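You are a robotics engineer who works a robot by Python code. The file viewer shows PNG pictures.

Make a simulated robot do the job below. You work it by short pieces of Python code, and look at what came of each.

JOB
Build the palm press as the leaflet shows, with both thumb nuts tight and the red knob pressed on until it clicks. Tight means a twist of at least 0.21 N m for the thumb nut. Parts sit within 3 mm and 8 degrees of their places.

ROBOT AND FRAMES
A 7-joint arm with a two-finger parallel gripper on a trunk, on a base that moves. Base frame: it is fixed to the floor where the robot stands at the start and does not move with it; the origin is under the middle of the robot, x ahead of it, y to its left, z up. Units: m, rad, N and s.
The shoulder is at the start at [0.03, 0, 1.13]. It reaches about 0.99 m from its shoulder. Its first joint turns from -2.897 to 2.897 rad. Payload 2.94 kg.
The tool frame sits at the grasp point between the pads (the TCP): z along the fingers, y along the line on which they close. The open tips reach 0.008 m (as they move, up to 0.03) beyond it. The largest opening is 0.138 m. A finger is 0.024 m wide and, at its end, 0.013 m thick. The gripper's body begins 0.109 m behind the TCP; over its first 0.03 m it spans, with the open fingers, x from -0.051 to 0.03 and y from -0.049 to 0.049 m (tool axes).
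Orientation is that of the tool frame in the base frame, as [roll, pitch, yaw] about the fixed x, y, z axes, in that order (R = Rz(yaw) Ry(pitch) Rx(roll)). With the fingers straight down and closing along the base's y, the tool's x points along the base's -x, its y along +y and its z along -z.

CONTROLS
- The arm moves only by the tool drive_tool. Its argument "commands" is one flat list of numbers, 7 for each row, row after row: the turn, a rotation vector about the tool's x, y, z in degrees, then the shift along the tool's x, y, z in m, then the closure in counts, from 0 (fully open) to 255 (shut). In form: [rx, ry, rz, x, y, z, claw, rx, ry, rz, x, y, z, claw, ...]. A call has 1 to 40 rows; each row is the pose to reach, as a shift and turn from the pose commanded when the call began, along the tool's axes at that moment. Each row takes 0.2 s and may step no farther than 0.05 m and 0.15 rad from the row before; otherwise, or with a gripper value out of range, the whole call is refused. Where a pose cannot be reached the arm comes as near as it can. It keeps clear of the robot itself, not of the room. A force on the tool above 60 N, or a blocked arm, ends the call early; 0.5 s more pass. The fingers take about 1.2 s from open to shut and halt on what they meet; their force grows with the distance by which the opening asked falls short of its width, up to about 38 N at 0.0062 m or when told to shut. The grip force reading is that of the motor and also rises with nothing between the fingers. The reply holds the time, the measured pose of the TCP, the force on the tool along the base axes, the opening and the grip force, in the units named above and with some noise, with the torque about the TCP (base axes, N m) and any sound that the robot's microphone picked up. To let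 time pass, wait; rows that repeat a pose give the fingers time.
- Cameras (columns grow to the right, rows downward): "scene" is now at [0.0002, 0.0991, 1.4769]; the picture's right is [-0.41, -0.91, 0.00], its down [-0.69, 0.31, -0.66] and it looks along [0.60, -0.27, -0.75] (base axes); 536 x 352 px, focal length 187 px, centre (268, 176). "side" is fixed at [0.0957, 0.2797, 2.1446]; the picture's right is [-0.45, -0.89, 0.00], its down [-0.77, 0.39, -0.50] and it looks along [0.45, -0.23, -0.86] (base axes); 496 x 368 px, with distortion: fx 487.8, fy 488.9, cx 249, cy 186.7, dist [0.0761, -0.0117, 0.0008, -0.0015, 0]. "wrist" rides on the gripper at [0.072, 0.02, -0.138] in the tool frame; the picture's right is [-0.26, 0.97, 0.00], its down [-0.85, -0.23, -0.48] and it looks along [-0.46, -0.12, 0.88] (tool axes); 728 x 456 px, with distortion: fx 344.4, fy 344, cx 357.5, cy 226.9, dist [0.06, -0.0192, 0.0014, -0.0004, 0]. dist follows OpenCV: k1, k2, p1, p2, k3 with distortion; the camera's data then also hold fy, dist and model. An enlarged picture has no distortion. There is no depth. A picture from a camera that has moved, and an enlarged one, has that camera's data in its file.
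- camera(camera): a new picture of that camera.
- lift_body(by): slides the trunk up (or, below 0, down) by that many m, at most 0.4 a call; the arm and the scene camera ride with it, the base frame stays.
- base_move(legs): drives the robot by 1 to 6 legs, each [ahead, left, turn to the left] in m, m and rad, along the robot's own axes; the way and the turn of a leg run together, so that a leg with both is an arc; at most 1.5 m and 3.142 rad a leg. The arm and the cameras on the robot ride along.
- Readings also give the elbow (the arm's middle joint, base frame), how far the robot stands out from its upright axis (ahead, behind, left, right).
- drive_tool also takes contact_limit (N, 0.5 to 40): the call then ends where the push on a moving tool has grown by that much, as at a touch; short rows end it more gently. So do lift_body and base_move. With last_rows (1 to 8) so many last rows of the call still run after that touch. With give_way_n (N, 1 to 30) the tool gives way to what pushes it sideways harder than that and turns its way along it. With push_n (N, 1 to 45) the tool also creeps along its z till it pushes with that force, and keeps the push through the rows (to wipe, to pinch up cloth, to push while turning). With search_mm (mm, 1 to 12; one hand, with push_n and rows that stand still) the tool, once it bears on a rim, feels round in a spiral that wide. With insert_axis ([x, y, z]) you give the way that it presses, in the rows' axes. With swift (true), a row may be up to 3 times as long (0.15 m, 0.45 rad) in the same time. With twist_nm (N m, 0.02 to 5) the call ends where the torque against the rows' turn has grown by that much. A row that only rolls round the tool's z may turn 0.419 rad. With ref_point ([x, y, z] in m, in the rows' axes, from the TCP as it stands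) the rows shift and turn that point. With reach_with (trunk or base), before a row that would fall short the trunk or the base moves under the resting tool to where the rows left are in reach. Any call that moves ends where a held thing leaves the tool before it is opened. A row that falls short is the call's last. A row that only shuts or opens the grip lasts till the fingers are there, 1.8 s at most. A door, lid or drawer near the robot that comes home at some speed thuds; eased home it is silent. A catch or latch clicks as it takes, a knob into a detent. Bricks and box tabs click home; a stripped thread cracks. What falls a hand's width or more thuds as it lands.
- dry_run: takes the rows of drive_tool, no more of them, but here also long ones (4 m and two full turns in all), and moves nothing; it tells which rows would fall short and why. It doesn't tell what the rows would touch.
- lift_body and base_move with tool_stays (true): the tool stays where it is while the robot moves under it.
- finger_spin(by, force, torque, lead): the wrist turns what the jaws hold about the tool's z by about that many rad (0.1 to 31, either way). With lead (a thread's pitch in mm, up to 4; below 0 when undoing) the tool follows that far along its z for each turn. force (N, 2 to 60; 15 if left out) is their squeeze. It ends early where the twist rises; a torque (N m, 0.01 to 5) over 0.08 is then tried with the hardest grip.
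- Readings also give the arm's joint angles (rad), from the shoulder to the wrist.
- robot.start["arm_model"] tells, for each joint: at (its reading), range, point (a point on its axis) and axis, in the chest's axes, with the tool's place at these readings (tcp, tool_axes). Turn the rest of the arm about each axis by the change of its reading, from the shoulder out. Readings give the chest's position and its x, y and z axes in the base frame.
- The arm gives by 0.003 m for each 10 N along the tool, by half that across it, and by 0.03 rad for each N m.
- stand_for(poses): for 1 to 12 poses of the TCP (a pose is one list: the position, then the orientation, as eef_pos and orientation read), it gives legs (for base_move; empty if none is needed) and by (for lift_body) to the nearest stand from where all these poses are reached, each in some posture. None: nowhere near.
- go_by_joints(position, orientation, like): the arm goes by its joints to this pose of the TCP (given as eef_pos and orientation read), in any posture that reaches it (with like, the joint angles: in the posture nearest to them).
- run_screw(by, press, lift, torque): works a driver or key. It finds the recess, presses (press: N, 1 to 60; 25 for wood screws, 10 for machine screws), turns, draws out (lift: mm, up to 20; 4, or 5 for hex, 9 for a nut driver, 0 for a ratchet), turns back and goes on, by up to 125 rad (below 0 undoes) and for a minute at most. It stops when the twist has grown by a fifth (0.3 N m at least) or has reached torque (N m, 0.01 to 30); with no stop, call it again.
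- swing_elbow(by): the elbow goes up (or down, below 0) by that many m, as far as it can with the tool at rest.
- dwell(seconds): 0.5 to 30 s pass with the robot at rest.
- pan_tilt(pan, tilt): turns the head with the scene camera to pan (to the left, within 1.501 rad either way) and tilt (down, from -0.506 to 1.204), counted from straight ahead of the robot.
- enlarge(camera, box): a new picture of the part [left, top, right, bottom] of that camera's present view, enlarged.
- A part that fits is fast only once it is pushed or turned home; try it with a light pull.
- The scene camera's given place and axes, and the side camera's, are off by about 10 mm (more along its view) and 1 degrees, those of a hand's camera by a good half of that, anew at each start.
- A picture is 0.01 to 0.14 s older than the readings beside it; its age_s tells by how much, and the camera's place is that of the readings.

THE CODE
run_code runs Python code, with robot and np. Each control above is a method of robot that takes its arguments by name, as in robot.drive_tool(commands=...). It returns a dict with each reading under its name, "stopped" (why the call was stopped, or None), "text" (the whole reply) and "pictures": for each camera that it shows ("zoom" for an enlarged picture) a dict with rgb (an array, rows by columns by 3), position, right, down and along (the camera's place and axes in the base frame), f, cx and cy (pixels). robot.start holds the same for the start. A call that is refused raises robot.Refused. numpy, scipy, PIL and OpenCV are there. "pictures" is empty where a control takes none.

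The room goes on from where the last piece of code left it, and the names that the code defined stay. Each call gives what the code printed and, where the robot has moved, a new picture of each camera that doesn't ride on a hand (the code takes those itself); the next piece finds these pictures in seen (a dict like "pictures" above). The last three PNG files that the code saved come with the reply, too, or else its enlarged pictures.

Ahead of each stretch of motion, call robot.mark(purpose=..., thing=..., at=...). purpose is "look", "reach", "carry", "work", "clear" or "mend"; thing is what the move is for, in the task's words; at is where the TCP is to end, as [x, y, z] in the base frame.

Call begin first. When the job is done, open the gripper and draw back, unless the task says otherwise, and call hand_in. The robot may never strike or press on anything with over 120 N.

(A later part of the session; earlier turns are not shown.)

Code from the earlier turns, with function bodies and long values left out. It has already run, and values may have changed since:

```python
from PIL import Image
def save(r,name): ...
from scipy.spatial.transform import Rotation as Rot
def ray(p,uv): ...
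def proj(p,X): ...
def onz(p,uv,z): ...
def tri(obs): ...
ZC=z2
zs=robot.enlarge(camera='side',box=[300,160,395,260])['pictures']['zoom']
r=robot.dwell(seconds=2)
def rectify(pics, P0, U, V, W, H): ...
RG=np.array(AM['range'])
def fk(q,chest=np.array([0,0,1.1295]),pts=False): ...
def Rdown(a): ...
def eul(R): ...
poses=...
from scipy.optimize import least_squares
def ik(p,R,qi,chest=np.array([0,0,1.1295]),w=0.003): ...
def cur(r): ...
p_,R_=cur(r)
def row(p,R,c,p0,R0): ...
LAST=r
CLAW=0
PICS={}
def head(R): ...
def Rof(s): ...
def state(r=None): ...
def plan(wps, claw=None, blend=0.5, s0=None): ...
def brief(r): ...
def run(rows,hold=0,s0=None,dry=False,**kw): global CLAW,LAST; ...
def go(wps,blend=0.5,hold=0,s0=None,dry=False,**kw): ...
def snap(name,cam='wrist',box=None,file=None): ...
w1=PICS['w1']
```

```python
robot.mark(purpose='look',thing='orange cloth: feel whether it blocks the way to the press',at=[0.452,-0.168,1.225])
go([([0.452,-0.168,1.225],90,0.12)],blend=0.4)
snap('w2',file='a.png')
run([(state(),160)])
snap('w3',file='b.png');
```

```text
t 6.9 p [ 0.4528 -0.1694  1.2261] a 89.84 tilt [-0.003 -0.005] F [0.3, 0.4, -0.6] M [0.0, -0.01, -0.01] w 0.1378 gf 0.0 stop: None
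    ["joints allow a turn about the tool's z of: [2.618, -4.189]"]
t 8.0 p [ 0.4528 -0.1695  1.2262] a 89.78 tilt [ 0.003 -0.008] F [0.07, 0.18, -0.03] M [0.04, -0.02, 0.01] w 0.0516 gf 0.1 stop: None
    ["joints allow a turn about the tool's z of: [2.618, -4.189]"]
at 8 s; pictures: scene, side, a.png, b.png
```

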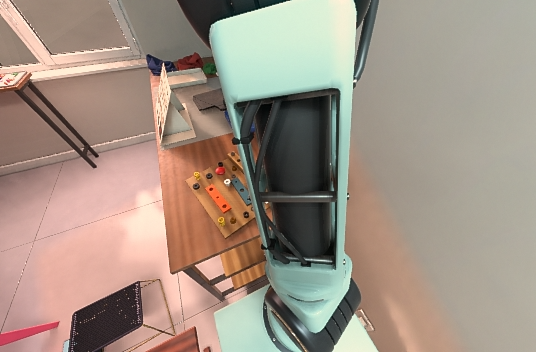

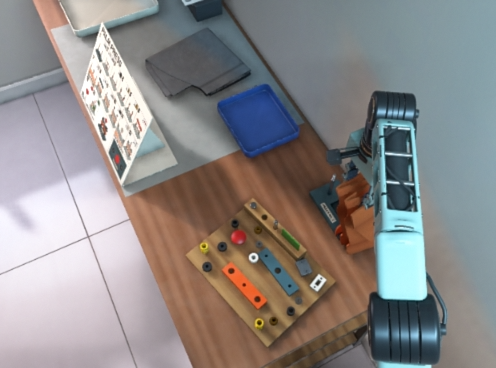

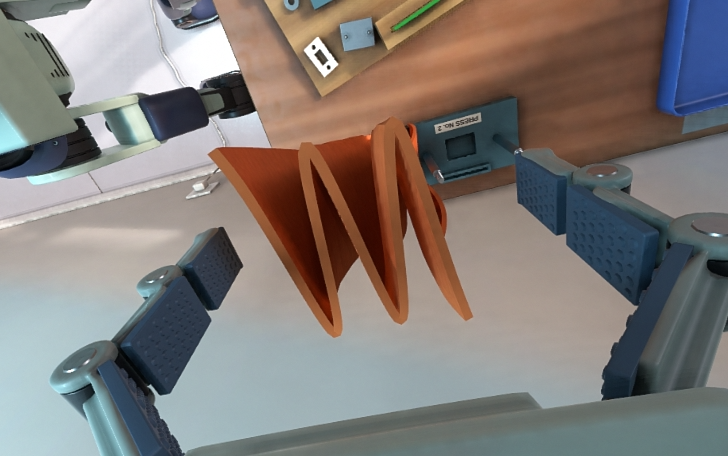

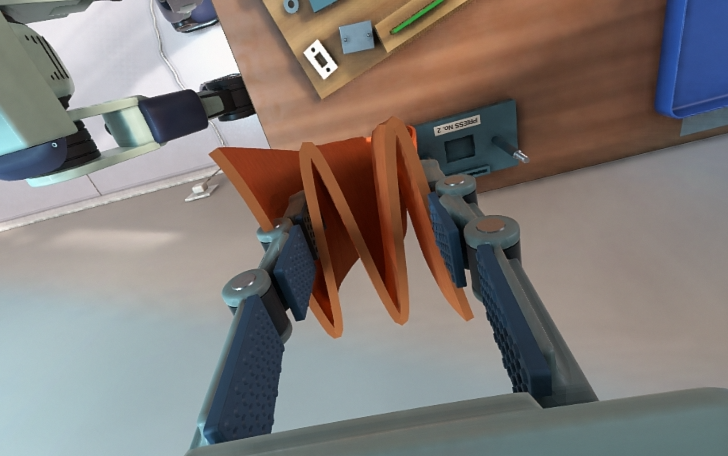

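```python
import time
def zoomat(name,X,half=0.03,cam='wrist',file=None,minw=None):
    base=snap('_tmp',cam)
    X=np.array(X,float);uv=proj(base,X)[0];d=(X-base['position'])@base['along']
    H,W=base['rgb'].shape[:2]
    hh=max(half*base['f']/d,H/12);hw=hh*W/H
    hw=min(hw,W/2-1);hh=min(hh,H/2-1)
    u=np.clip(uv[0],hw,W-hw);v=np.clip(uv[1],hh,H-hh)
    return snap(name,cam,box=[u-hw,v-hh,u+hw,v+hh],file=file)
t0=time.time()
snap('w3b',box=[405,85,535,195]);snap('w3c',box=[285,0,445,100])
print(time.time()-t0)
robot.mark(purpose='reach',thing='grey die block',at=[0.51,-0.09,0.99])
go([([0.47,-0.09,1.19],90,0.2),([0.51,-0.09,0.99],70,0.2)])
snap('w4',file='a.png')
zoomat('w4b',[0.605,-0.29,0.84],half=0.075,file='b.png')
zoomat('w4c',[0.48,-0.09,0.79],half=0.05,file='c.png');
```

```text
1.7911381721496582
t 10.4 p [ 0.5086 -0.0863  0.9903] a 70.07 tilt [-0.007  0.002] F [-0.5, -0.2, 0.3] M [-0.03, 0.03, 0.01] w 0.0516 gf 0.0 stop: None
    ["joints allow a turn about the tool's z of: [2.094, -5.585]"]
at 10 s; pictures: scene, side, a.png, b.png, c.png
```

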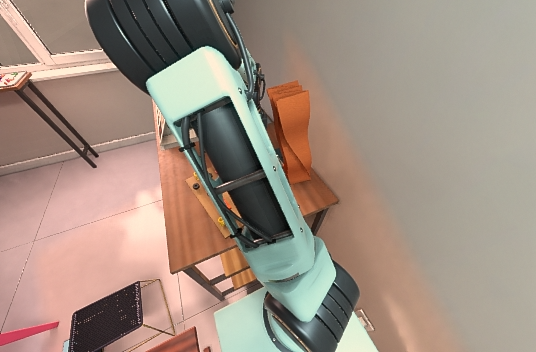

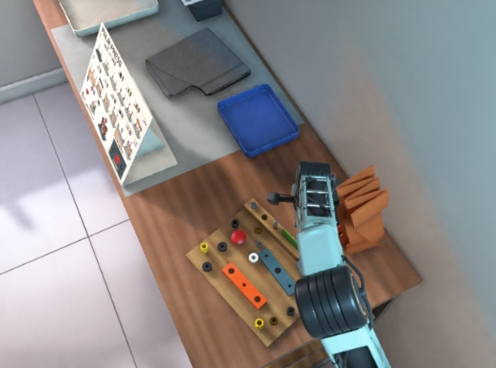

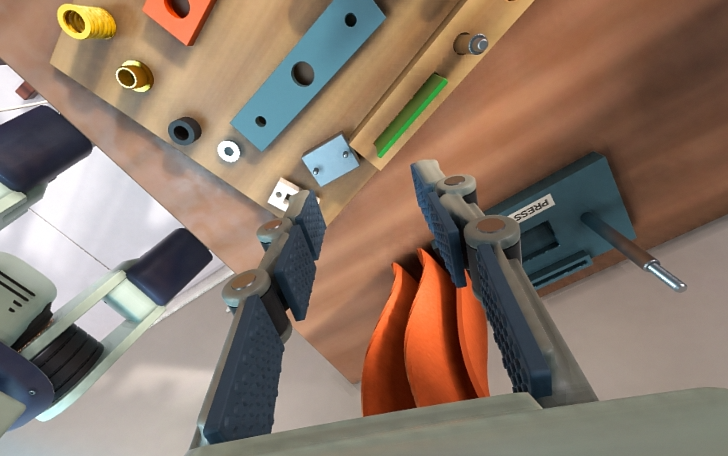

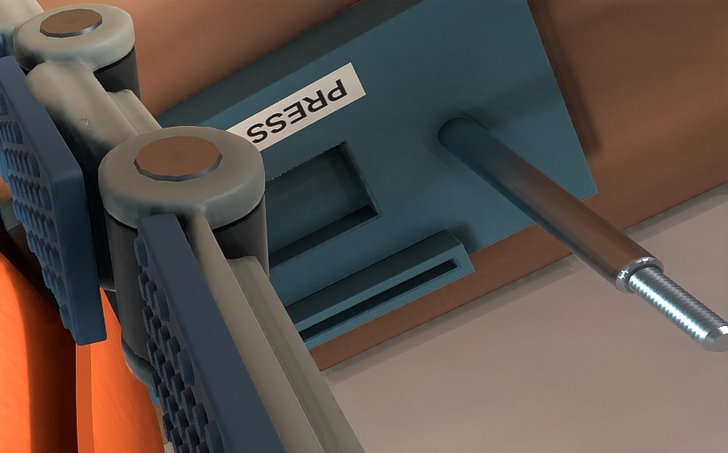

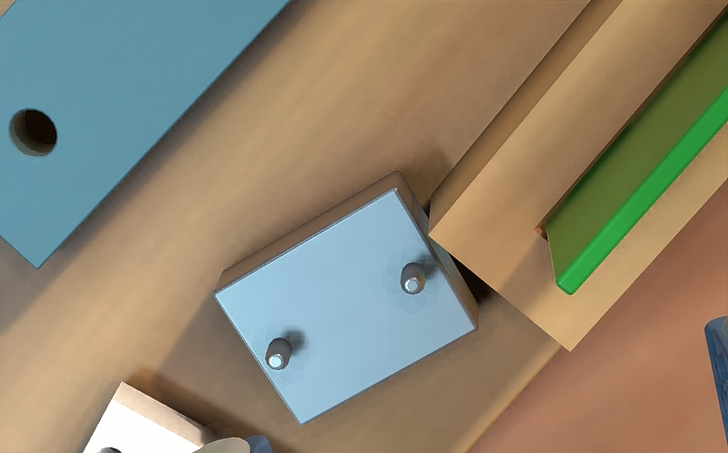

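```python
snap('w4d',box=[40,0,240,125]);snap('w4e',box=[150,90,330,203],file='a.png');snap('w4f',box=[230,0,420,119]);snap('w4g',box=[380,0,560,113],file='b.png');snap('w4h',box=[500,140,728,310],file='c.png')
def T(s):
    M=np.eye(4);M[:3,:3]=Rof(s);M[:3,3]=s[:3];return M
def Sof(M):
    return state({'eef_pos':M[:3,3],'orientation':eul(M[:3,:3])})
C1=T(np.array([0.452,-0.166,1.30,90,0,0]))
C2=C1@np.linalg.inv(T(PICS['w1']['tcp']))@T(np.array([0.452,-0.168,1.225,90,0,0]))
C4=C2@np.linalg.inv(T(PICS['w3']['tcp']))@T(np.array([0.51,-0.09,0.99,70,0,0]))
print(Sof(C1),PICS['w1']['tcp']);print(Sof(C2),PICS['w2']['tcp'],PICS['w3']['tcp']);print(Sof(C4),PICS['w4']['tcp'])
for n in ['w4','w4b','w4c','w4d','w4e','w4f']:
    p=PICS[n];print(n,p['position'],p['right'],p['along'],p['f'],p['cx'],p['cy'])
print(robot.camera(camera='wrist').keys())
```

```text
[ 0.452 -0.166  1.3   90.     0.     0.   ] [ 0.4508 -0.165   1.2998 90.2407 -0.001   0.0036]
[ 0.4535 -0.1689  1.2252 89.7593  0.001  -0.0036] [ 0.4528 -0.1694  1.2261 89.8402 -0.003  -0.0046] [ 0.4528 -0.1695  1.2262 89.7818  0.003  -0.0076]
[ 0.5097 -0.0899  0.9886 69.9773 -0.002   0.004 ] [ 0.5086 -0.0863  0.9903 70.0729 -0.0068  0.0018]
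w4 [ 0.5513 -0.0275  1.1288] [ 0.8187 -0.5741 -0.0001] [-0.278  -0.3965 -0.875 ] 344.4 357.5 226.9
w4b [ 0.5513 -0.0275  1.1288] [ 0.8187 -0.5741 -0.0001] [-0.278  -0.3965 -0.875 ] 1039.3 -220.9 162.3
w4c [ 0.5513 -0.0275  1.1288] [ 0.8187 -0.5741 -0.0001] [-0.278  -0.3965 -0.875 ] 1557.0 466.8 606.1
w4d [ 0.5513 -0.0275  1.1288] [ 0.8187 -0.5741 -0.0001] [-0.278  -0.3965 -0.875 ] 1267.0 1137.3 816.4
w4e [ 0.5513 -0.0275  1.1288] [ 0.8187 -0.5741 -0.0001] [-0.278  -0.3965 -0.875 ] 1390.2 829.8 548.9
w4f [ 0.5513 -0.0275  1.1288] [ 0.8187 -0.5741 -0.0001] [-0.278  -0.3965 -0.875 ] 1333.1 487.4 864.6
dict_keys(['stopped', 'text', 'taken', 'pictures'])
at 10 s; pictures: a.png, b.png, c.png
```

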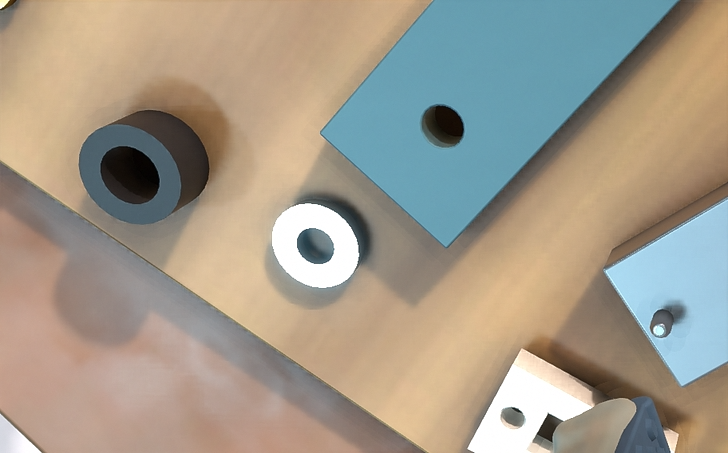

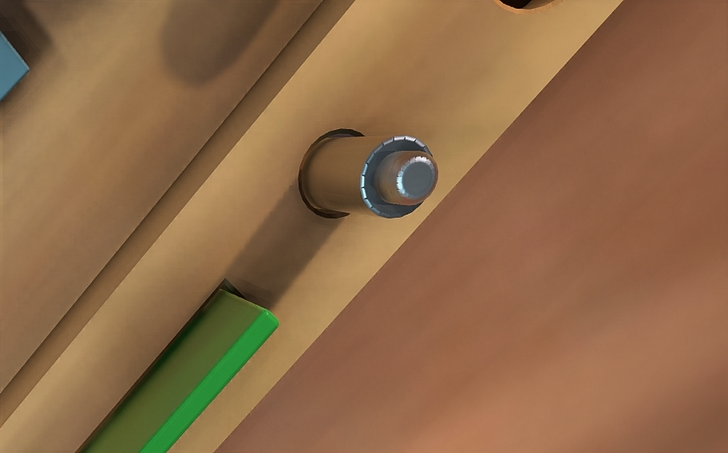

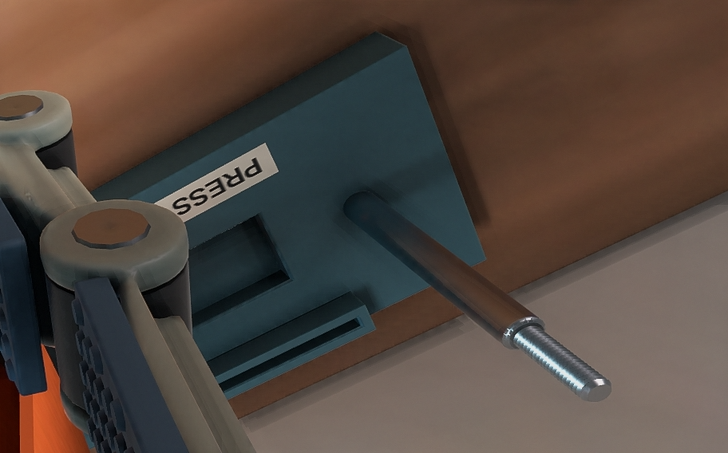

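```python
from scipy.ndimage import map_coordinates, gaussian_filter
def smooth(p):
    if 'sm' not in p: p['sm']=gaussian_filter(p['rgb'].astype(np.float32),(0.8,0.8,0))
    return p['sm']
def edgept(p,P,N,k=4):
    # P (n,2) pixel pts, N (n,2) normals -> offsets, strengths
    im=smooth(p);ts=np.arange(-k-1,k+1.01,0.25)
    Q=P[:,None,:]+ts[None,:,None]*N[:,None,:]
    V=np.stack([map_coordinates(im[...,c],[Q[...,1],Q[...,0]],order=1,mode='nearest') for c in range(3)],-1)
    G=np.linalg.norm(V[:,4:]-V[:,:-4],axis=-1);tt=ts[2:-2]
    i=G.argmax(1).clip(1,len(tt)-2);ar=np.arange(len(P))
    a,b,c=G[ar,i-1],G[ar,i],G[ar,i+1]
    den=a-2*b+c;d=np.where(den<-1e-6,0.5*(a-c)/np.minimum(den,-1e-6),0).clip(-1,1)
    ins=(P[:,0]>2)&(P[:,0]<im.shape[1]-3)&(P[:,1]>2)&(P[:,1]<im.shape[0]-3)
    return tt[i]+d*0.25,b*ins
def fitline(p,a,b,k=4,rng=(0.12,0.88)):
    a=np.array(a,float);b=np.array(b,float);d=(b-a)/np.linalg.norm(b-a);n=np.array([-d[1],d[0]])
    s=np.linspace(*rng,30);P=a+(b-a)*s[:,None]
    o,g=edgept(p,P,np.tile(n,(30,1)),k);m=g>0
    c=least_squares(lambda c:(c[0]+c[1]*s-o)[m],[np.median(o[m]),0],loss='cauchy',f_scale=0.4).x
    return a+n*c[0],b+n*(c[0]+c[1])
def inter(l1,l2):
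    A=np.stack([l1[1]-l1[0],l2[0]-l2[1]],1);t=np.linalg.solve(A,l2[0]-l1[0]);return l1[0]+t[0]*(l1[1]-l1[0])
def fitquad(p,cs,k=3):
    L=[fitline(p,cs[i],cs[(i+1)%4],k) for i in range(4)]
    return [inter(L[i-1],L[i]) for i in range(4)]
def fitcirc(p,c,r,k=5,arc=(0,360),fixr=False,it=3):
    # horizontal circle, centre c (3d guess) ; returns centre on same z, radius, rms, inlier share
    c=np.array(c,float);th=np.radians(np.linspace(arc[0],arc[1],72,endpoint=False));u=np.stack([np.cos(th),np.sin(th),0*th],1)
    for j in range(it):
        P=proj(p,c+r*u);N=proj(p,c+(r+1e-4)*u)-P;sc=np.linalg.norm(N,axis=1);N/=sc[:,None]
        o,g=edgept(p,P,N,k if j==0 else max(2,k/2));m=g>0.15*np.median(g[g>0])
        rr=r+o/sc*1e-4
        f=lambda x:((u[:,0]*x[0]+u[:,1]*x[1]+(r if fixr else x[2])-rr)*sc*1e4)[m]
        s=least_squares(f,[0,0,r],loss='cauchy',f_scale=0.6,x_scale=1e-4);x=s.x
        c=c+[x[0],x[1],0];r=r if fixr else x[2]
    e=np.abs(f(x));return c,r,(e<1).sum()/72
def circpx(p,uv,rad,z,k=5,**kw):
    c,r,q=fitcirc(p,onz(p,uv,z),rad,k,**kw);return proj(p,c)[0],r,q
OBS=[] # (point name, picture name, uv)
def addq(n,pic,cs,k=3):
    q=fitquad(PICS[pic],cs,k)
    for i in range(4):OBS.append((n+str(i),pic,q[i]))
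    return q
def addc(n,pic,uv,rad,z,k=5,**kw):
    u,r,q=circpx(PICS[pic],uv,rad,z,k,**kw);OBS.append((n,pic,u));print(n,pic,u.round(1),'r %.4f q %.2f'%(r,q))
print(addq('blk','w1c',[(233,128),(359,103),(372,211),(249,235)]))
print(addq('blk','w4c',[(215,294),(396,187),(478,329),(301,424)]))
print(addq('plt','w1c',[(89,229),(146,178),(225,285),(170,335)]))
print(addq('pok','w1b',[(277,192),(384,165),(392,245),(290,271)]))
print(addq('lab','w1b',[(239,136),(407,93),(409,127),(244,169)]))
addc('wash1','w1c',(44,41),0.009,0.785);addc('wash1','w4e',(316,245),0.009,0.785)
addc('spac1','w4e',(130,174),0.010,0.795)
addc('bh1','w4e',(443,126),0.004,0.79);addc('bh1','w4c',(33,132),0.004,0.79)
OBS+= [('postF','w1b',np.array([561,256.])),('postF','w4h',np.array([597,390.])),('postN','w1b',np.array([259,331.])),
 ('pok1','w4b',np.array([345,141.])),('pok2','w4b',np.array([383,216.])),('lab1','w4b',np.array([352,63.])),('lab2','w4b',np.array([366,94.])),
 ('rack','w1c',np.array([424,230.])),('rack','w4c',np.array([570,351.])),('barc','w1c',np.array([135,72.])),('barc','w4c',np.array([38,268.]))]
names=sorted(set(o[0] for o in OBS))
for n in names:
    ob=[(PICS[o[1]],o[2]) for o in OBS if o[0]==n]
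    if len(set(tuple(o[0]['position']) for o in ob))>1: X,e=tri(ob);print(n,X,np.round(e,4))
Image.fromarray(np.vstack([PICS['w3b']['rgb'],PICS['w3c']['rgb']])).save('a.png')
Image.fromarray(np.vstack([PICS['w4d']['rgb'],PICS['w4f']['rgb']])).save('b.png')
```

```text
[array([231.4782, 128.463 ]), array([357.8092, 102.9864]), array([372.5393, 209.7015]), array([248.5802, 233.7423])]
[array([213.7059, 295.1033]), array([393.4228, 189.8439]), array([474.3447, 328.2881]), array([300.9685, 423.5228])]
[array([ 86.9696, 228.4544]), array([144.7439, 174.6752]), array([225.0377, 284.8468]), array([168.0535, 335.2232])]
[array([276.8287, 191.6927]), array([382.1491, 164.7956]), array([391.1771, 243.8394]), array([288.7862, 269.8935])]
[array([237.8442, 136.756 ]), array([404.8759,  92.5272]), array([408.8077, 126.185 ]), array([243.3219, 169.5319])]
wash1 w1c [43.2 40.6] r 0.0103 q 1.00
wash1 w4e [315.  245.8] r 0.0108 q 1.00
spac1 w4e [129.6 174.9] r 0.0119 q 0.93
bh1 w4e [442.1 126. ] r 0.0050 q 1.00
bh1 w4c [ 32.7 132.6] r 0.0050 q 1.00
barc [ 0.4278 -0.0534  0.8218] [0. 0.]
blk0 [ 0.4544 -0.0775  0.8255] [0.0001 0.0001]
blk1 [ 0.4969 -0.0812  0.8274] [0.0004 0.0004]
blk2 [ 0.494  -0.113   0.8276] [0.0007 0.0007]
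blk3 [ 0.4514 -0.1096  0.8247] [0.0001 0.0001]
lab1 [ 0.6256 -0.2427  0.8213] [0.0004 0.0004]
lab2 [ 0.6259 -0.257   0.82  ] [0.0005 0.0005]
pok1 [ 0.6137 -0.2702  0.8196] [0.0002 0.0002]
pok2 [ 0.6132 -0.3043  0.822 ] [0.0001 0.0001]
postF [ 0.6461 -0.2872  0.9307] [0. 0.]
rack [ 0.509  -0.1232  0.8415] [0.0003 0.0003]
wash1 [ 0.4004 -0.0364  0.8149] [0. 0.]
at 10 s; pictures: a.png, b.png
```

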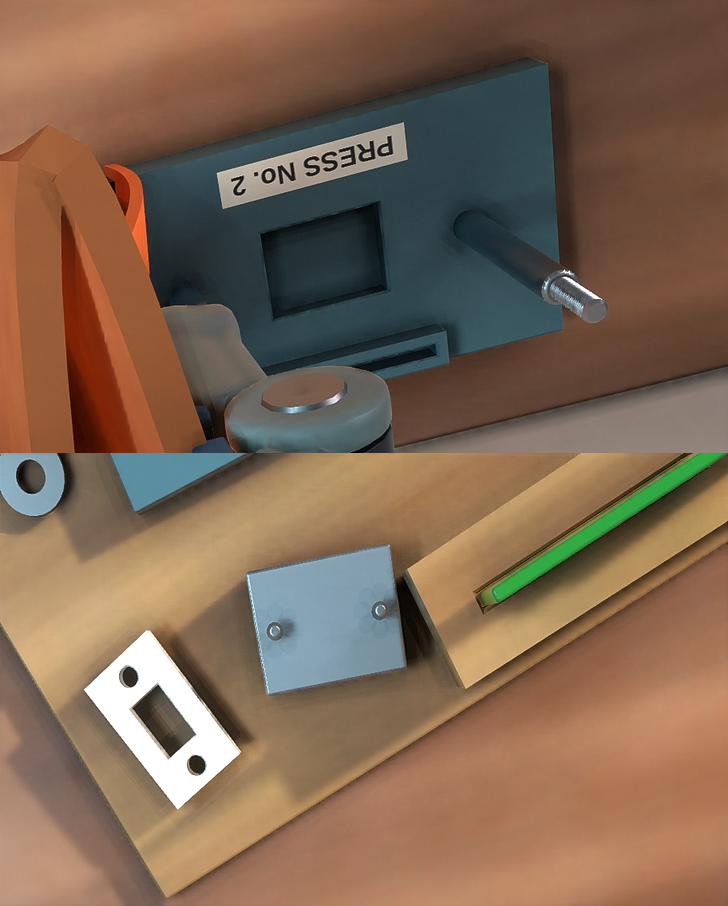

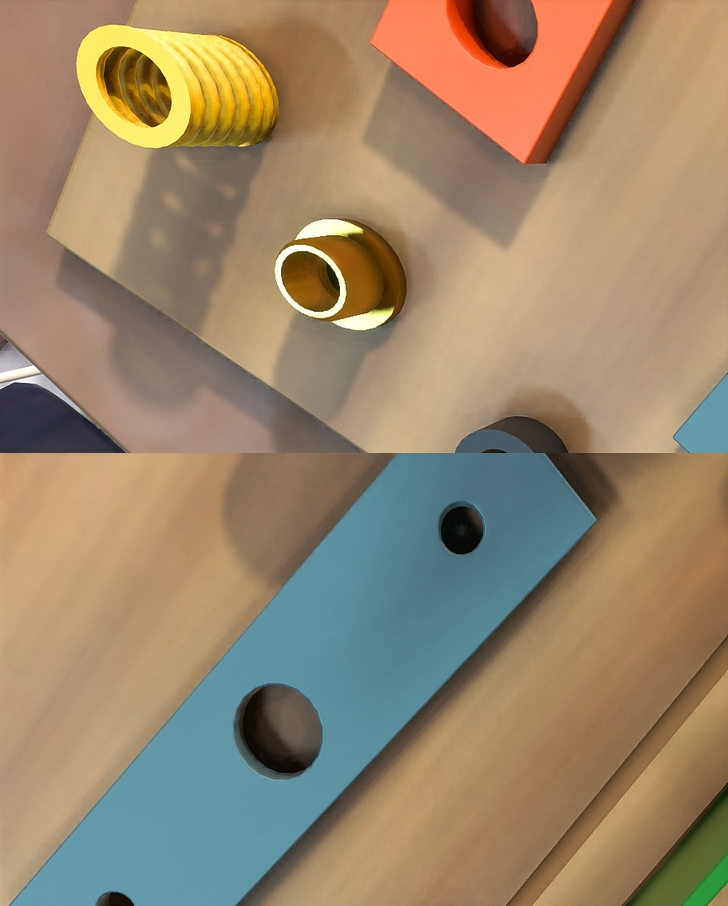

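```python
robot.mark(purpose='reach',thing='grey die block',at=[0.474,-0.095,0.84])
go([([0.474,-0.095,0.905],-5,0.2)])
print(LAST['joint angles'])
snap('w5',file='a.png')
zoomat('w5b',[0.474,-0.095,0.825],half=0.03,file='b.png')
zoomat('w5c',[0.405,-0.04,0.815],half=0.035)
zoomat('w5d',[0.425,-0.105,0.82],half=0.035)
zoomat('w5e',[0.47,-0.0,0.82],half=0.06)
Image.fromarray(np.vstack([PICS['w5c']['rgb'],PICS['w5d']['rgb'],PICS['w5e']['rgb']])).save('c.png')
```

```text
t 13.1 p [ 0.4754 -0.0988  0.9029] a -5.21 tilt [0.005 0.005] F [-0.6, -0.5, -0.1] M [0.0, -0.04, 0.0] w 0.0516 gf 0.0 stop: None
    ["joints allow a turn about the tool's z of: [0.873, -6.283]"]
[-0.536, 0.785, -0.997, 1.934, 0.846, 0.923, 2.332]
at 13 s; pictures: scene, side, a.png, b.png, c.png
```

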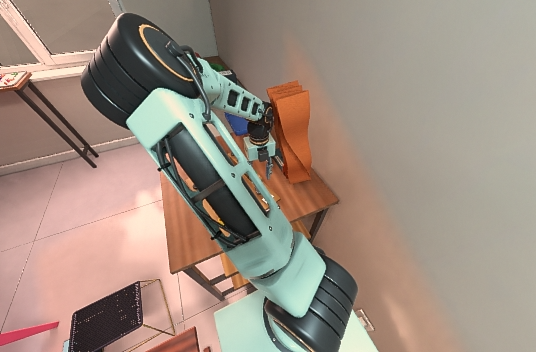

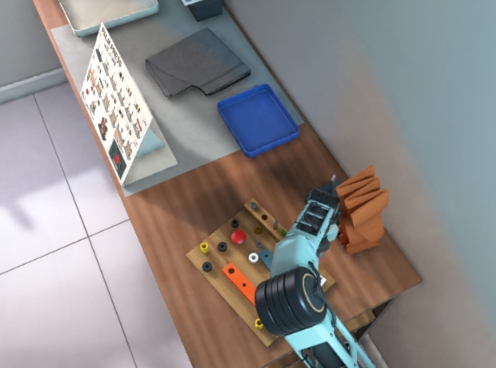

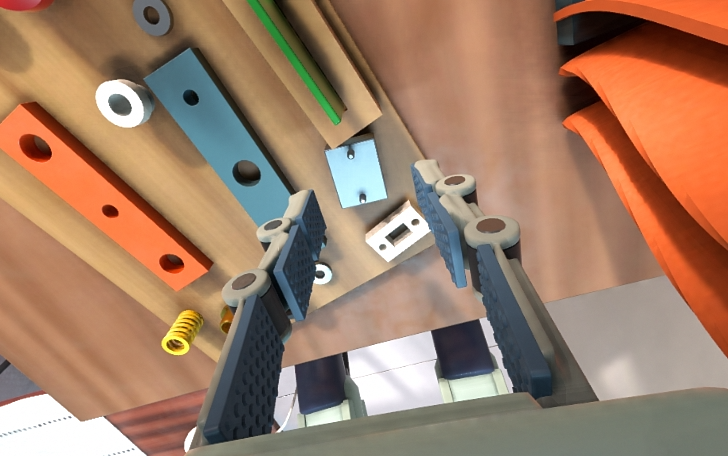

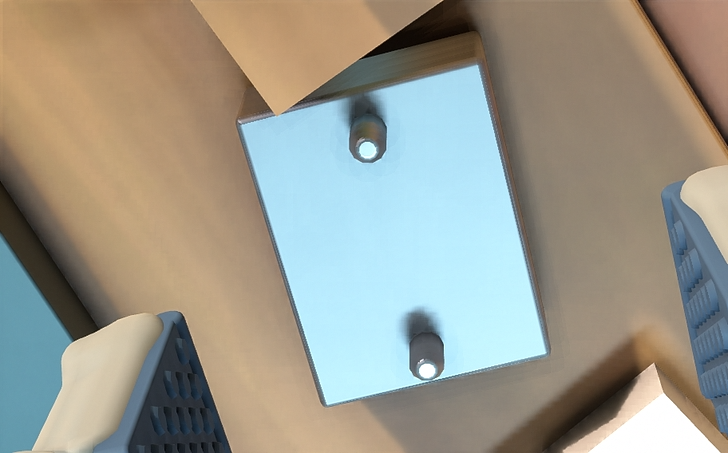

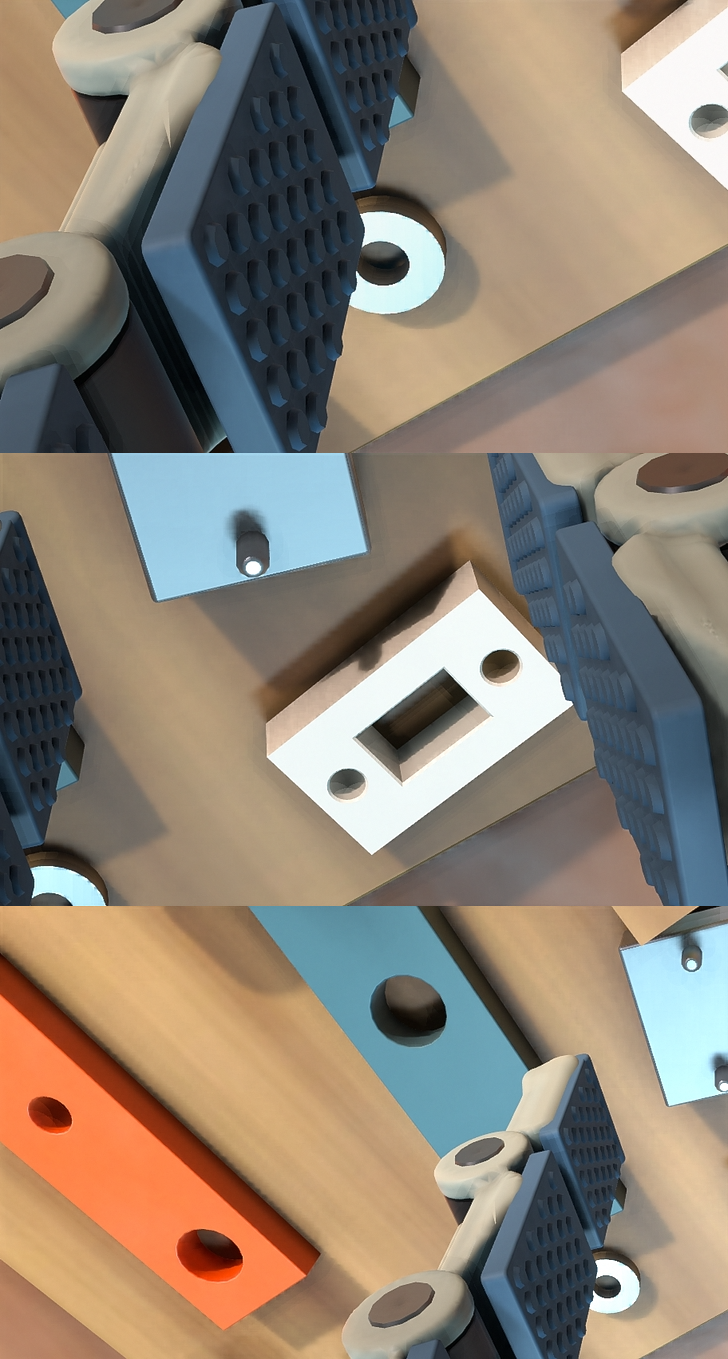

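```python
C5=C4@np.linalg.inv(T(PICS['w4']['tcp']))@T(np.array([0.474,-0.095,0.905,-5,0,0]));print(Sof(C5),state())
snap('w5f',box=[80,0,260,135]);snap('w5g',box=[0,90,200,215]);snap('w5h',box=[130,280,270,368]);snap('w5i',box=[230,0,430,160])
addc('wash1','w5c',(388,262),0.0095,0.812,arc=(-190,50))
def hole(n,pic,rad,X,k=6,**kw):
    addc(n,pic,proj(PICS[pic],X)[0],rad,X[2],k,**kw)
addc('ph0','w1c',(127,217),0.0028,0.82);addc('ph1','w1c',(185,296),0.0028,0.82)
addc('ph0','w3c',(128,676-453),0.0028,0.82);addc('ph1','w3c',(197,764-453),0.0028,0.82)
addc('ph0','w5d',(346,784-453),0.0028,0.82);addc('ph1','w5d',(501,666-453),0.0028,0.82)
addc('ph0','w4e',(512,418),0.0028,0.82)
addc('pin0','w1c',(256,178),0.001,0.83,k=2);addc('pin1','w1c',(349,160),0.001,0.83,k=2)
addc('pin0','w4c',(276,360),0.001,0.83,k=2);addc('pin1','w4c',(412,284),0.001,0.83,k=2)
addc('pin0','w5b',(427,370),0.001,0.83,k=3);addc('pin1','w5b',(367,149),0.001,0.83,k=3)
addc('bh2','w4f',(278,731-453),0.008,0.82);addc('bh2','w5e',(408,1010-906),0.008,0.82)
addc('bh3','w4f',(462,527-453),0.0045,0.82);hole('bh3','w5f',0.0045,onz(PICS['w5'],(191,97),0.82))
addc('spr1','w4d',(134,87),0.006,0.845);hole('spr1','w5h',0.006,onz(PICS['w5'],(175,344),0.845))
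OBS+=[('rack','w5i',proj(PICS['w5i'],onz(PICS['w5'],(382,117),0.84))[0]),('rack','w3c',np.array([466,688-453.])),('oc','w4d',np.array([526,163.])),('oc','w5e',np.array([305,1277-906.])),('od','w4d',np.array([371,43.])),('od','w5e',np.array([226,1329-906.]))]
OBS=[o for o in OBS if not(o[0]=='rack' and o[1]=='w5i')]
addq('pok','w3b',[(261,234),(379,201),(387,291),(274,320)]);addq('lab','w3b',[(217,172),(404,122),(408,160),(222,209)])
OBS.append(('postF','w3b',np.array([595,311.])))
CAMT=np.array([0.072,0.02,-0.138])
CAL={'wrist':np.zeros(6),'side':np.zeros(6),'scene':np.zeros(6)}
def corr(p,x=None,dx=None):
    x=CAL[p['cam']] if x is None else x
    R=np.stack([p['right'],p['down'],p['along']],1)
    U,_,Vt=np.linalg.svd(R);R=U@Vt
    pos=p['position']+R@x[3:]
    R2=R@Rot.from_rotvec(x[:3]).as_matrix()
    if dx is not None: R2=Rot.from_rotvec(dx[:3]).as_matrix()@R2;pos=pos+dx[3:]
    q=dict(p);q.update(position=pos,right=R2[:,0],down=R2[:,1],along=R2[:,2]);return q
def pin(p,X):
    d=X-p['position'];z=d@p['along'];return np.array([p['cx']+p['f']*(d@p['right'])/z,p['cy']+p['f']*(d@p['down'])/z]),z
def ba(obs,cams=('wrist',),srot=0.0005,spos=0.0002,verbose=True,extra=None):
    from scipy.sparse import lil_matrix
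    key=lambda o:tuple(np.round(PICS[o[1]]['position'],4))
    names=[n for n in sorted(set(o[0] for o in obs)) if len(set(key(o) for o in obs if o[0]==n))>1]
    obs=[o for o in obs if o[0] in names];views=sorted(set(key(o) for o in obs if PICS[o[1]]['cam']=='wrist'))
    X0=np.array([tri([(corr(PICS[o[1]]),o[2]) for o in obs if o[0]==n])[0] for n in names])
    nc=6*len(cams);nv=6*len(views)
    pics=sorted(set(o[1] for o in obs));pv={n:(views.index(tuple(np.round(PICS[n]['position'],4))) if PICS[n]['cam']=='wrist' else None) for n in pics}
    ni=[names.index(o[0]) for o in obs]
    def f(x):
        X=x[nc+nv:].reshape(-1,3);res=[]
        P={n:corr(PICS[n],x[6*cams.index(PICS[n]['cam']):][:6],None if pv[n] is None else x[nc+6*pv[n]:][:6]) for n in pics}
        for o,i in zip(obs,ni):
            res+=list((pin(P[o[1]],X[i])[0]-o[2])/0.7)
        for j,c in enumerate(cams):
            res+=list(x[6*j:6*j+3]/(0.01 if c=='wrist' else 0.02))+list(x[6*j+3:6*j+6]/(0.005 if c=='wrist' else 0.015))
        res+=list((x[nc:nc+nv].reshape(-1,6)/([srot]*3+[spos]*3)).ravel())
        if extra: res+=list(extra(dict(zip(names,X)),x[:6]))
        return np.array(res)
    s=least_squares(f,np.r_[np.concatenate([CAL[c] for c in cams]),np.zeros(nv),X0.ravel()],loss='soft_l1',f_scale=2.0,x_scale=1e-3)
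    cov=np.linalg.inv(s.jac.T@s.jac);sd=np.sqrt(np.diag(cov))
    for j,c in enumerate(cams):CAL[c]=s.x[6*j:6*j+6].copy();print(c,CAL[c],'sd',sd[6*j:6*j+6])
    e=f(s.x)[:2*len(obs)].reshape(-1,2)*0.7
    print('rms px',np.sqrt((e**2).mean()),'worst',[(obs[i][0],obs[i][1],e[i].round(1)) for i in np.argsort(-np.linalg.norm(e,axis=1))[:5]])
    if verbose:print(s.x[nc:nc+nv].reshape(-1,6))
    return dict(zip(names,s.x[nc+nv:].reshape(-1,3)))
PTS=ba([o for o in OBS if not o[0].startswith('blk')])
for n,X in PTS.items():print(n,X)
```

```text
[ 0.4749 -0.0981  0.9034 -5.0962  0.0048  0.0022] [ 0.4754 -0.0988  0.9029 -5.2146  0.005   0.0046]
wash1 w5c [381.3 263.2] r 0.0099 q 0.79
ph0 w1c [126.5 217.4] r 0.0029 q 0.86
ph1 w1c [185.2 296.1] r 0.0029 q 1.00
ph0 w3c [127.9 223.6] r 0.0029 q 1.00
ph1 w3c [195.8 311.9] r 0.0029 q 1.00
ph0 w5d [346.7 330.8] r 0.0030 q 0.88
ph1 w5d [500.3 213. ] r 0.0029 q 0.97
ph0 w4e [512.3 417.4] r 0.0029 q 0.68
pin0 w1c [256.  177.4] r 0.0015 q 0.82
pin1 w1c [349.2 160.2] r 0.0016 q 0.74
pin0 w4c [274.6 361. ] r 0.0012 q 0.90
pin1 w4c [410.6 284.8] r 0.0012 q 0.79
pin0 w5b [426.7 370.5] r 0.0011 q 1.00
pin1 w5b [367.3 150.1] r 0.0011 q 1.00
bh2 w4f [282.2 275.9] r 0.0086 q 0.53
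bh2 w5e [408.  105.3] r 0.0093 q 1.00
bh3 w4f [460.6  74.4] r 0.0045 q 0.89
bh3 w5f [426.5 323.8] r 0.0045 q 1.00
spr1 w4d [133.4  86.9] r 0.0068 q 0.88
spr1 w5h [238.6 332.7] r 0.0068 q 0.93
wrist [-0.0008  0.0121 -0.0145 -0.006  -0.0012  0.0012] sd [0.0016 0.0056 0.0055 0.0012 0.0025 0.0044]
rms px 0.5710145403661107 worst [('bh2', 'w5e', array([-0.8, -2.7])), ('pin1', 'w1c', array([-1.3,  1.9])), ('pin0', 'w1c', array([-0.9,  1.5])), ('bh2', 'w4f', array([-1.2,  1.1])), ('spr1', 'w4d', array([ 0.7, -1.4]))]
[[ 0.0003 -0.0004 -0.0002  0.0001  0.0001  0.    ]
 [-0.      0.0005  0.0005 -0.0001  0.      0.0001]
 [ 0.0002  0.0002  0.0011  0.      0.      0.0002]
 [-0.0002 -0.0002 -0.0025 -0.     -0.0002 -0.0004]]
barc [ 0.4227 -0.0529  0.8154]
bh2 [ 0.4947 -0.0232  0.8135]
bh3 [ 0.5482 -0.0139  0.812 ]
lab0 [ 0.5554 -0.24    0.8191]
lab1 [ 0.6249 -0.2386  0.82  ]
lab2 [ 0.6254 -0.253   0.8186]
lab3 [ 0.556  -0.2544  0.8176]
oc [0.4322 0.0423 0.8164]
od [0.4215 0.0768 0.8141]
ph0 [ 0.4073 -0.0938  0.8148]
ph1 [ 0.4205 -0.1229  0.8154]
pin0 [ 0.4542 -0.0933  0.827 ]
pin1 [ 0.4858 -0.0959  0.8266]
pok0 [ 0.5678 -0.2658  0.8223]
pok1 [ 0.6135 -0.2666  0.8179]
pok2 [ 0.6136 -0.3007  0.8206]
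pok3 [ 0.5692 -0.3025  0.8173]
postF [ 0.6461 -0.2828  0.9294]
rack [ 0.506  -0.1217  0.8368]
spr1 [0.3845 0.092  0.834 ]
wash1 [ 0.395  -0.0361  0.8087]
at 13 s; pictures: 102_zoom.png, 103_zoom.png, 104_zoom.png
```

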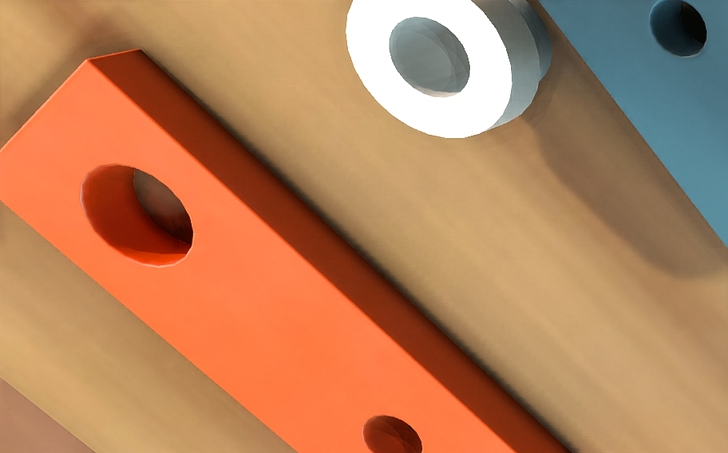

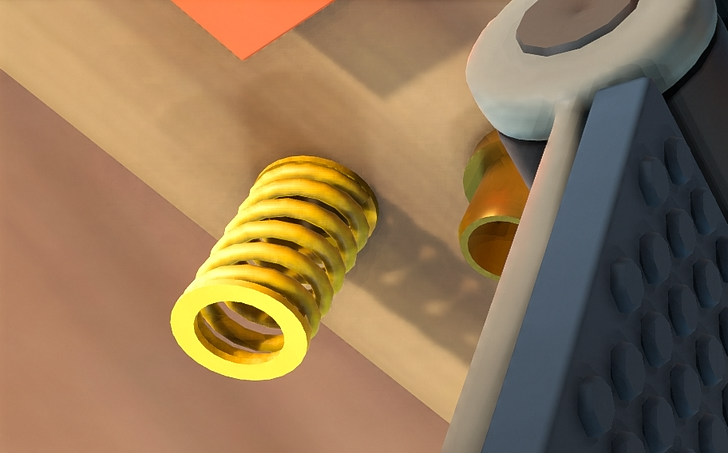

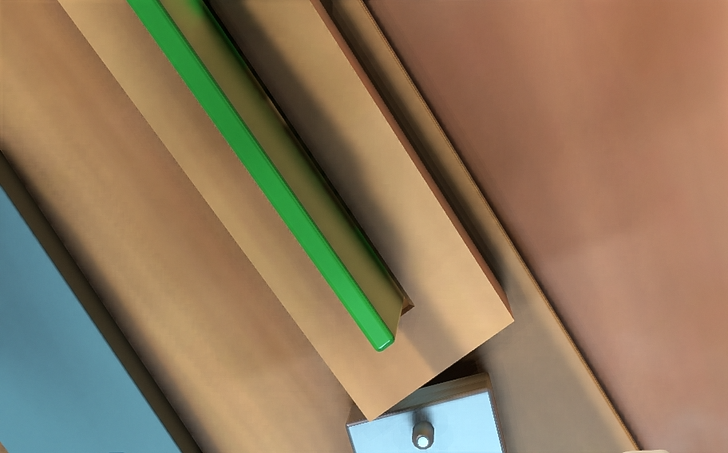

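```python
fl=snap('f160L',box=[215,180,345,310],file='a.png');fr=snap('f160R',box=[400,150,530,280],file='b.png')
sc=zoomat('sc1',[0.475,-0.098,0.93],half=0.10,cam='scene',file='c.png')
```

```text
at 13 s; pictures: a.png, b.png, c.png
```

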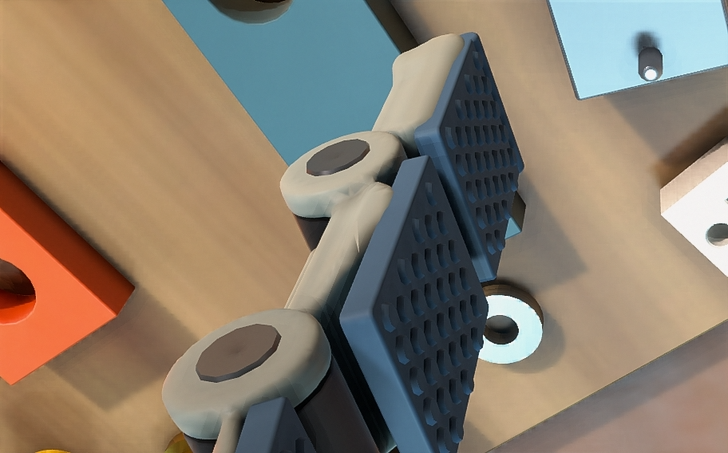

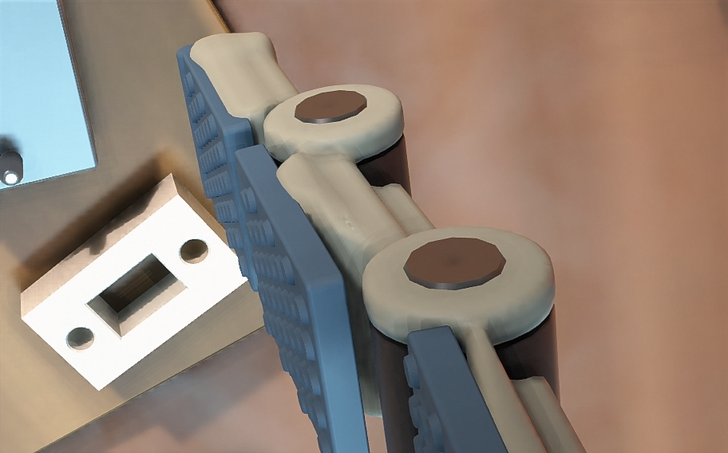

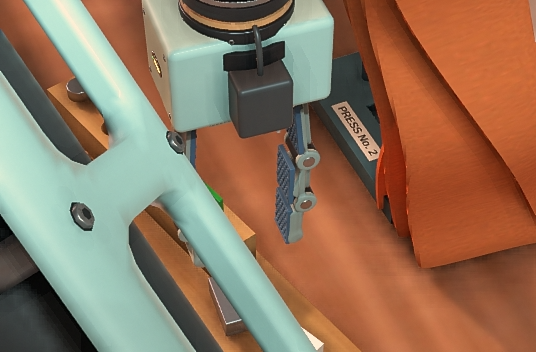

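```python
def toolcam(p,x=None):
    q=corr(p,x);M=T(p['tcp']);R=M[:3,:3]
    q.update(position=R.T@(q['position']-M[:3,3]),right=R.T@q['right'],down=R.T@q['down'],along=R.T@q['along']);return q
# exact nominal mount, averaged over pictures
Ms=[toolcam(PICS[n],np.zeros(6)) for n in ('w1','w2','w3','w4','w5')]
MOUNT={k:np.mean([m[k] for m in Ms],0) for k in ('position','right','down','along')};print(MOUNT)
def tcam(p,x=None):
    q=dict(p);q.update(MOUNT);return corr(q,x)
def mirror(pl,ul,pr,ur,x=None):
    o1,d1=ray(tcam(pl,x),ul);o2,d2=ray(tcam(pr,x),ur);m=np.array([1,-1,1]);o1=o1*m;d1=d1*m
    t=np.linalg.lstsq(np.stack([d1,-d2],1),o2-o1,rcond=None)[0];a=o1+t[0]*d1;b=o2+t[1]*d2
    n=np.cross(d1,d2);n/=np.linalg.norm(n)
    return (a+b)/2,(a-b)@n
FP=[(fl,(337,157),fr,(331,105)),(fl,(238,352),fr,(454,262)),(fl,(474,35),fr,(178,52)),(fl,(428,157),fr,(236,150)),(fl,(355,321),fr,(309,289)),(w1,(157,276),w1,(603,170)),(w1,(79,359),w1,(712,224)),(w1,(222,227),w1,(516,155)),(w1,(243,265),w1,(517,202))]
for x in (np.zeros(6),CAL['wrist']):
    print()
    for f_ in FP:print(*mirror(*f_,x=x))
```

```text
{'position': array([ 0.0709,  0.0195, -0.1381]), 'right': array([-0.2613,  0.9653,  0.0004]), 'down': array([-0.8484, -0.2295, -0.477 ]), 'along': array([-0.4603, -0.125 ,  0.8789])}

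[-0.0076  0.0528  0.0386] -2.9742278195067085e-05
[-0.0075  0.0542 -0.0138] 2.0833506010909604e-05
[-0.0085  0.0343  0.0821] 0.00011760581314757897
[-0.0095  0.0368  0.0347] -0.00031596329845766304
[-0.0056  0.0371 -0.0157] -0.00011758477215706792
[-0.0079  0.1106  0.011 ] -0.00017878929053877424
[-0.0032  0.1061 -0.0464] -0.0005149864168953336
[-0.0082  0.0906  0.0547] 0.0008765263097040527
[-0.0381  0.0897  0.0543] 0.00048069079115029294

[0.0098 0.0421 0.0046] -0.0013329192999601345
[ 0.0102  0.0431 -0.0377] -0.0011759465126941829
[0.0087 0.0275 0.0402] -0.0008009559715328012
[0.0084 0.0293 0.0011] -0.001151858428877776
[ 0.0122  0.0292 -0.04  ] -0.0009027840646750603
[ 0.0081  0.0902 -0.0146] -0.0028327110742081374
[ 0.0112  0.0877 -0.0606] -0.0025949129758101887
[0.0081 0.0736 0.0201] -0.001619540892488837
[-0.0193  0.0753  0.0252] -0.0017728846214126995
at 13 s; pictures: none, as the robot has not moved
```

```python
sp=dict(robot.start['pictures']['wrist']);sp['cam']='wrist';sp['tcp']=state(robot.start);PICS['w0']=sp
for n in ('w0','w1','w2','w3','w4','w5'):
    m=toolcam(PICS[n],np.zeros(6));print(n,m['position'],m['right'],m['along'])
print(LAST['text'])
print(repr(LAST['eef_pos']),repr(PICS['w5']['position'].tolist()),PICS['w5']['right'].tolist())
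```

```text
w0 [ 0.0749  0.0185 -0.1368] [-0.2613  0.9653 -0.0005] [-0.4602 -0.124   0.8791]
w1 [ 0.0719  0.0191 -0.1378] [-0.2634  0.9647 -0.0012] [-0.4605 -0.1247  0.8788]
w2 [ 0.0719  0.0187 -0.1379] [-0.2628  0.9649  0.0012] [-0.46   -0.1263  0.8789]
w3 [ 0.0714  0.018  -0.138 ] [-0.2601  0.9656 -0.0005] [-0.4597 -0.1234  0.8794]
w4 [ 0.0689  0.0202 -0.139 ] [-0.2607  0.9654  0.0024] [-0.4614 -0.1268  0.8781]
w5 [ 0.0705  0.0214 -0.138 ] [-0.2596  0.9657  0.0001] [-0.4599 -0.1237  0.8793]
time_s: 13.1
eef_pos: [0.4754, -0.0988, 0.9029]
orientation: [-3.137, 0.005, -0.091]
wrist_force: [-0.6, -0.5, -0.1]
moment: [0.0, -0.04, 0.0]
grip_width: 0.0516
finger_force: 0.0
joint angles: [-0.536, 0.785, -0.997, 1.934, 0.846, 0.923, 2.332]
elbow: [0.2739, 0.1107, 1.3723]
joints allow a turn about the tool's z of: [0.873, -6.283]
trunk travel left (down, up): [-0.35, 0.104]
robot x, y, heading: [-0.0038, 0.0021, 0.001]
stands out: [0.571, 0.283, 0.283, 0.283]
chest position: [0.0005, -0.0001, 1.1291]
chest axes: [[1.0, 0.0, 0.0], [0.0, 1.0, 0.0], [0.0, 0.0, 1.0]]
head pan, tilt: [-0.421, 0.855]
[0.4754, -0.0988, 0.9029] [0.5443, -0.1272, 1.0404] [-0.3463, -0.9381, -0.0033]
at 13 s; pictures: none, as the robot has not moved
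```

```python
Rn=np.stack([MOUNT['right'],MOUNT['down'],MOUNT['along']],1);U,_,Vt=np.linalg.svd(Rn);Rn=U@Vt
MOUNT=dict(position=CAMT.copy(),right=Rn[:,0],down=Rn[:,1],along=Rn[:,2])
def setpose(p,mode):
    if p.get('cam')!='wrist':return
    if 'orig' not in p:p['orig']={k:np.array(p[k]) for k in ('position','right','down','along')}
    p.update(p['orig'])
    M=T(p['tcp']);R=M[:3,:3]
    if mode=='eef':
        p.update(position=M[:3,3]+R@CAMT,right=R@Rn[:,0],down=R@Rn[:,1],along=R@Rn[:,2])
    if mode=='mix':
        Rp=np.stack([p['right'],p['down'],p['along']],1)@Rn.T
        p.update(position=M[:3,3]+Rp@CAMT)
def fing(X,x):
    res=[];M=[mirror(*f_,x=x) for f_ in FP]
    for i,(P,e) in enumerate(M):res.append(e/(0.00025 if i<5 else 0.0006))
    res+=[(M[2][0][1]-0.0268)/0.0007,(M[7][0][1]-0.0699)/0.0012,(M[8][0][1]-0.0699)/0.0012,(M[7][0][0]+M[8][0][0])/0.002,(M[7][0][2]-0.008)/0.002,(M[8][0][2]-0.008)/0.002]
    return res
OB2=[o for o in OBS if not o[0].startswith('blk') and not (o[0]=='bh2')]
for mode in ('pic','eef','mix'):
    for p in PICS.values():setpose(p,mode)
    CAL['wrist']=np.zeros(6);print(mode)
    PTS=ba(OB2,extra=fing,srot=0.001,spos=0.0007)
    print(np.round(fing(None,CAL['wrist']),1));print([mirror(*FP[i],x=CAL['wrist'])[0] for i in (2,7,8)])
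    print({n:PTS[n] for n in ('pin0','pin1','ph0','wash1','postF','pok2')})
```

```text
pic
wrist [ 0.0029  0.0023 -0.0004 -0.0055  0.0022 -0.0026] sd [0.0021 0.0031 0.0013 0.0007 0.001  0.0018]
rms px 0.37356132211163223 worst [('pin1', 'w1c', array([-0.9,  1.2])), ('pok2', 'w4b', array([-1.2,  0.3])), ('pin0', 'w1c', array([-0.5,  1. ])), ('oc', 'w5e', array([-0.5, -0.9])), ('wash1', 'w1c', array([ 0.4, -0.9]))]
[[ 0.0003 -0.0002 -0.0007 -0.      0.0004 -0.0001]
 [-0.      0.0006  0.0007 -0.0004  0.      0.0002]
 [ 0.0001  0.0003  0.0037 -0.0002  0.      0.0005]
 [-0.0001 -0.0005 -0.0027  0.0006 -0.0004 -0.0007]]
[-0.2  0.1  0.3 -1.  -0.3 -0.3 -0.5  1.   0.6 -0.3  0.3 -0.2  0.   0.1
  0.1]
[array([0.0116, 0.0266, 0.0293]), array([0.0117, 0.0702, 0.0083]), array([-0.0116,  0.0696,  0.0083])]
{'pin0': array([ 0.4537, -0.0919,  0.8316]), 'pin1': array([ 0.4853, -0.0951,  0.8314]), 'ph0': array([ 0.4066, -0.0917,  0.819 ]), 'wash1': array([ 0.3952, -0.0337,  0.8129]), 'postF': array([ 0.6424, -0.2854,  0.933 ]), 'pok2': array([ 0.6095, -0.3023,  0.8241])}
eef
wrist [ 0.006   0.0021 -0.0008 -0.0053  0.003  -0.002 ] sd [0.0023 0.0031 0.0013 0.0007 0.0011 0.0018]
rms px 0.38321505095839586 worst [('pok2', 'w4b', array([-1.4,  0.4])), ('pin1', 'w1c', array([-0.8,  1. ])), ('wash1', 'w1c', array([ 0.5, -1.1])), ('oc', 'w5e', array([-0.5, -0.9])), ('pin0', 'w1c', array([-0.5,  0.8]))]
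[[ 0.0001 -0.0002 -0.0007  0.      0.0001  0.0003]
 [ 0.0008 -0.      0.0005 -0.0003  0.0008 -0.0002]
 [ 0.0002  0.0001  0.0058 -0.0001  0.0002 -0.0001]
 [-0.0007  0.0003 -0.0023  0.0004 -0.0014  0.0001]]
[-0.2  0.1  0.2 -1.  -0.3 -0.3 -0.5  1.   0.6 -0.5  0.1 -0.4 -0.2  0.1
  0.2]
[array([0.0114, 0.0265, 0.0291]), array([0.0114, 0.07  , 0.0082]), array([-0.0119,  0.0695,  0.0083])]
{'pin0': array([ 0.4546, -0.0902,  0.8297]), 'pin1': array([ 0.4864, -0.0934,  0.8296]), 'ph0': array([ 0.4074, -0.0901,  0.8169]), 'wash1': array([ 0.3959, -0.0318,  0.8107]), 'postF': array([ 0.6435, -0.2841,  0.932 ]), 'pok2': array([ 0.6108, -0.3007,  0.8228])}
mix
wrist [ 0.0064  0.0009 -0.001  -0.0051  0.0031 -0.0019] sd [0.0023 0.0031 0.0013 0.0007 0.0011 0.0018]
rms px 0.35973287942577387 worst [('pok2', 'w4b', array([-1.3,  0.3])), ('pin1', 'w1c', array([-0.8,  0.9])), ('oc', 'w5e', array([-0.5, -0.9])), ('pin0', 'w1c', array([-0.5,  0.8])), ('wash1', 'w1c', array([ 0.4, -0.8]))]
[[ 0.0002  0.0003  0.0007 -0.0001  0.0002  0.0003]
 [ 0.0005  0.0001 -0.0007 -0.0004  0.0005 -0.0002]
 [ 0.0002  0.0003  0.0046 -0.0001  0.0003  0.0001]
 [-0.0006 -0.0004 -0.0029  0.0008 -0.0014 -0.0001]]
[-0.2  0.1  0.2 -1.  -0.4 -0.3 -0.6  1.   0.6 -0.4  0.1 -0.4 -0.3  0.1
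  0.2]
[array([0.0113, 0.0265, 0.0292]), array([0.0114, 0.07  , 0.0082]), array([-0.0119,  0.0694,  0.0083])]
{'pin0': array([ 0.4546, -0.09  ,  0.8298]), 'pin1': array([ 0.4864, -0.0932,  0.8297]), 'ph0': array([ 0.4074, -0.0899,  0.8168]), 'wash1': array([ 0.3959, -0.0316,  0.8108]), 'postF': array([ 0.6438, -0.2845,  0.9309]), 'pok2': array([ 0.6109, -0.301 ,  0.8216])}
at 13 s; pictures: none, as the robot has not moved
```

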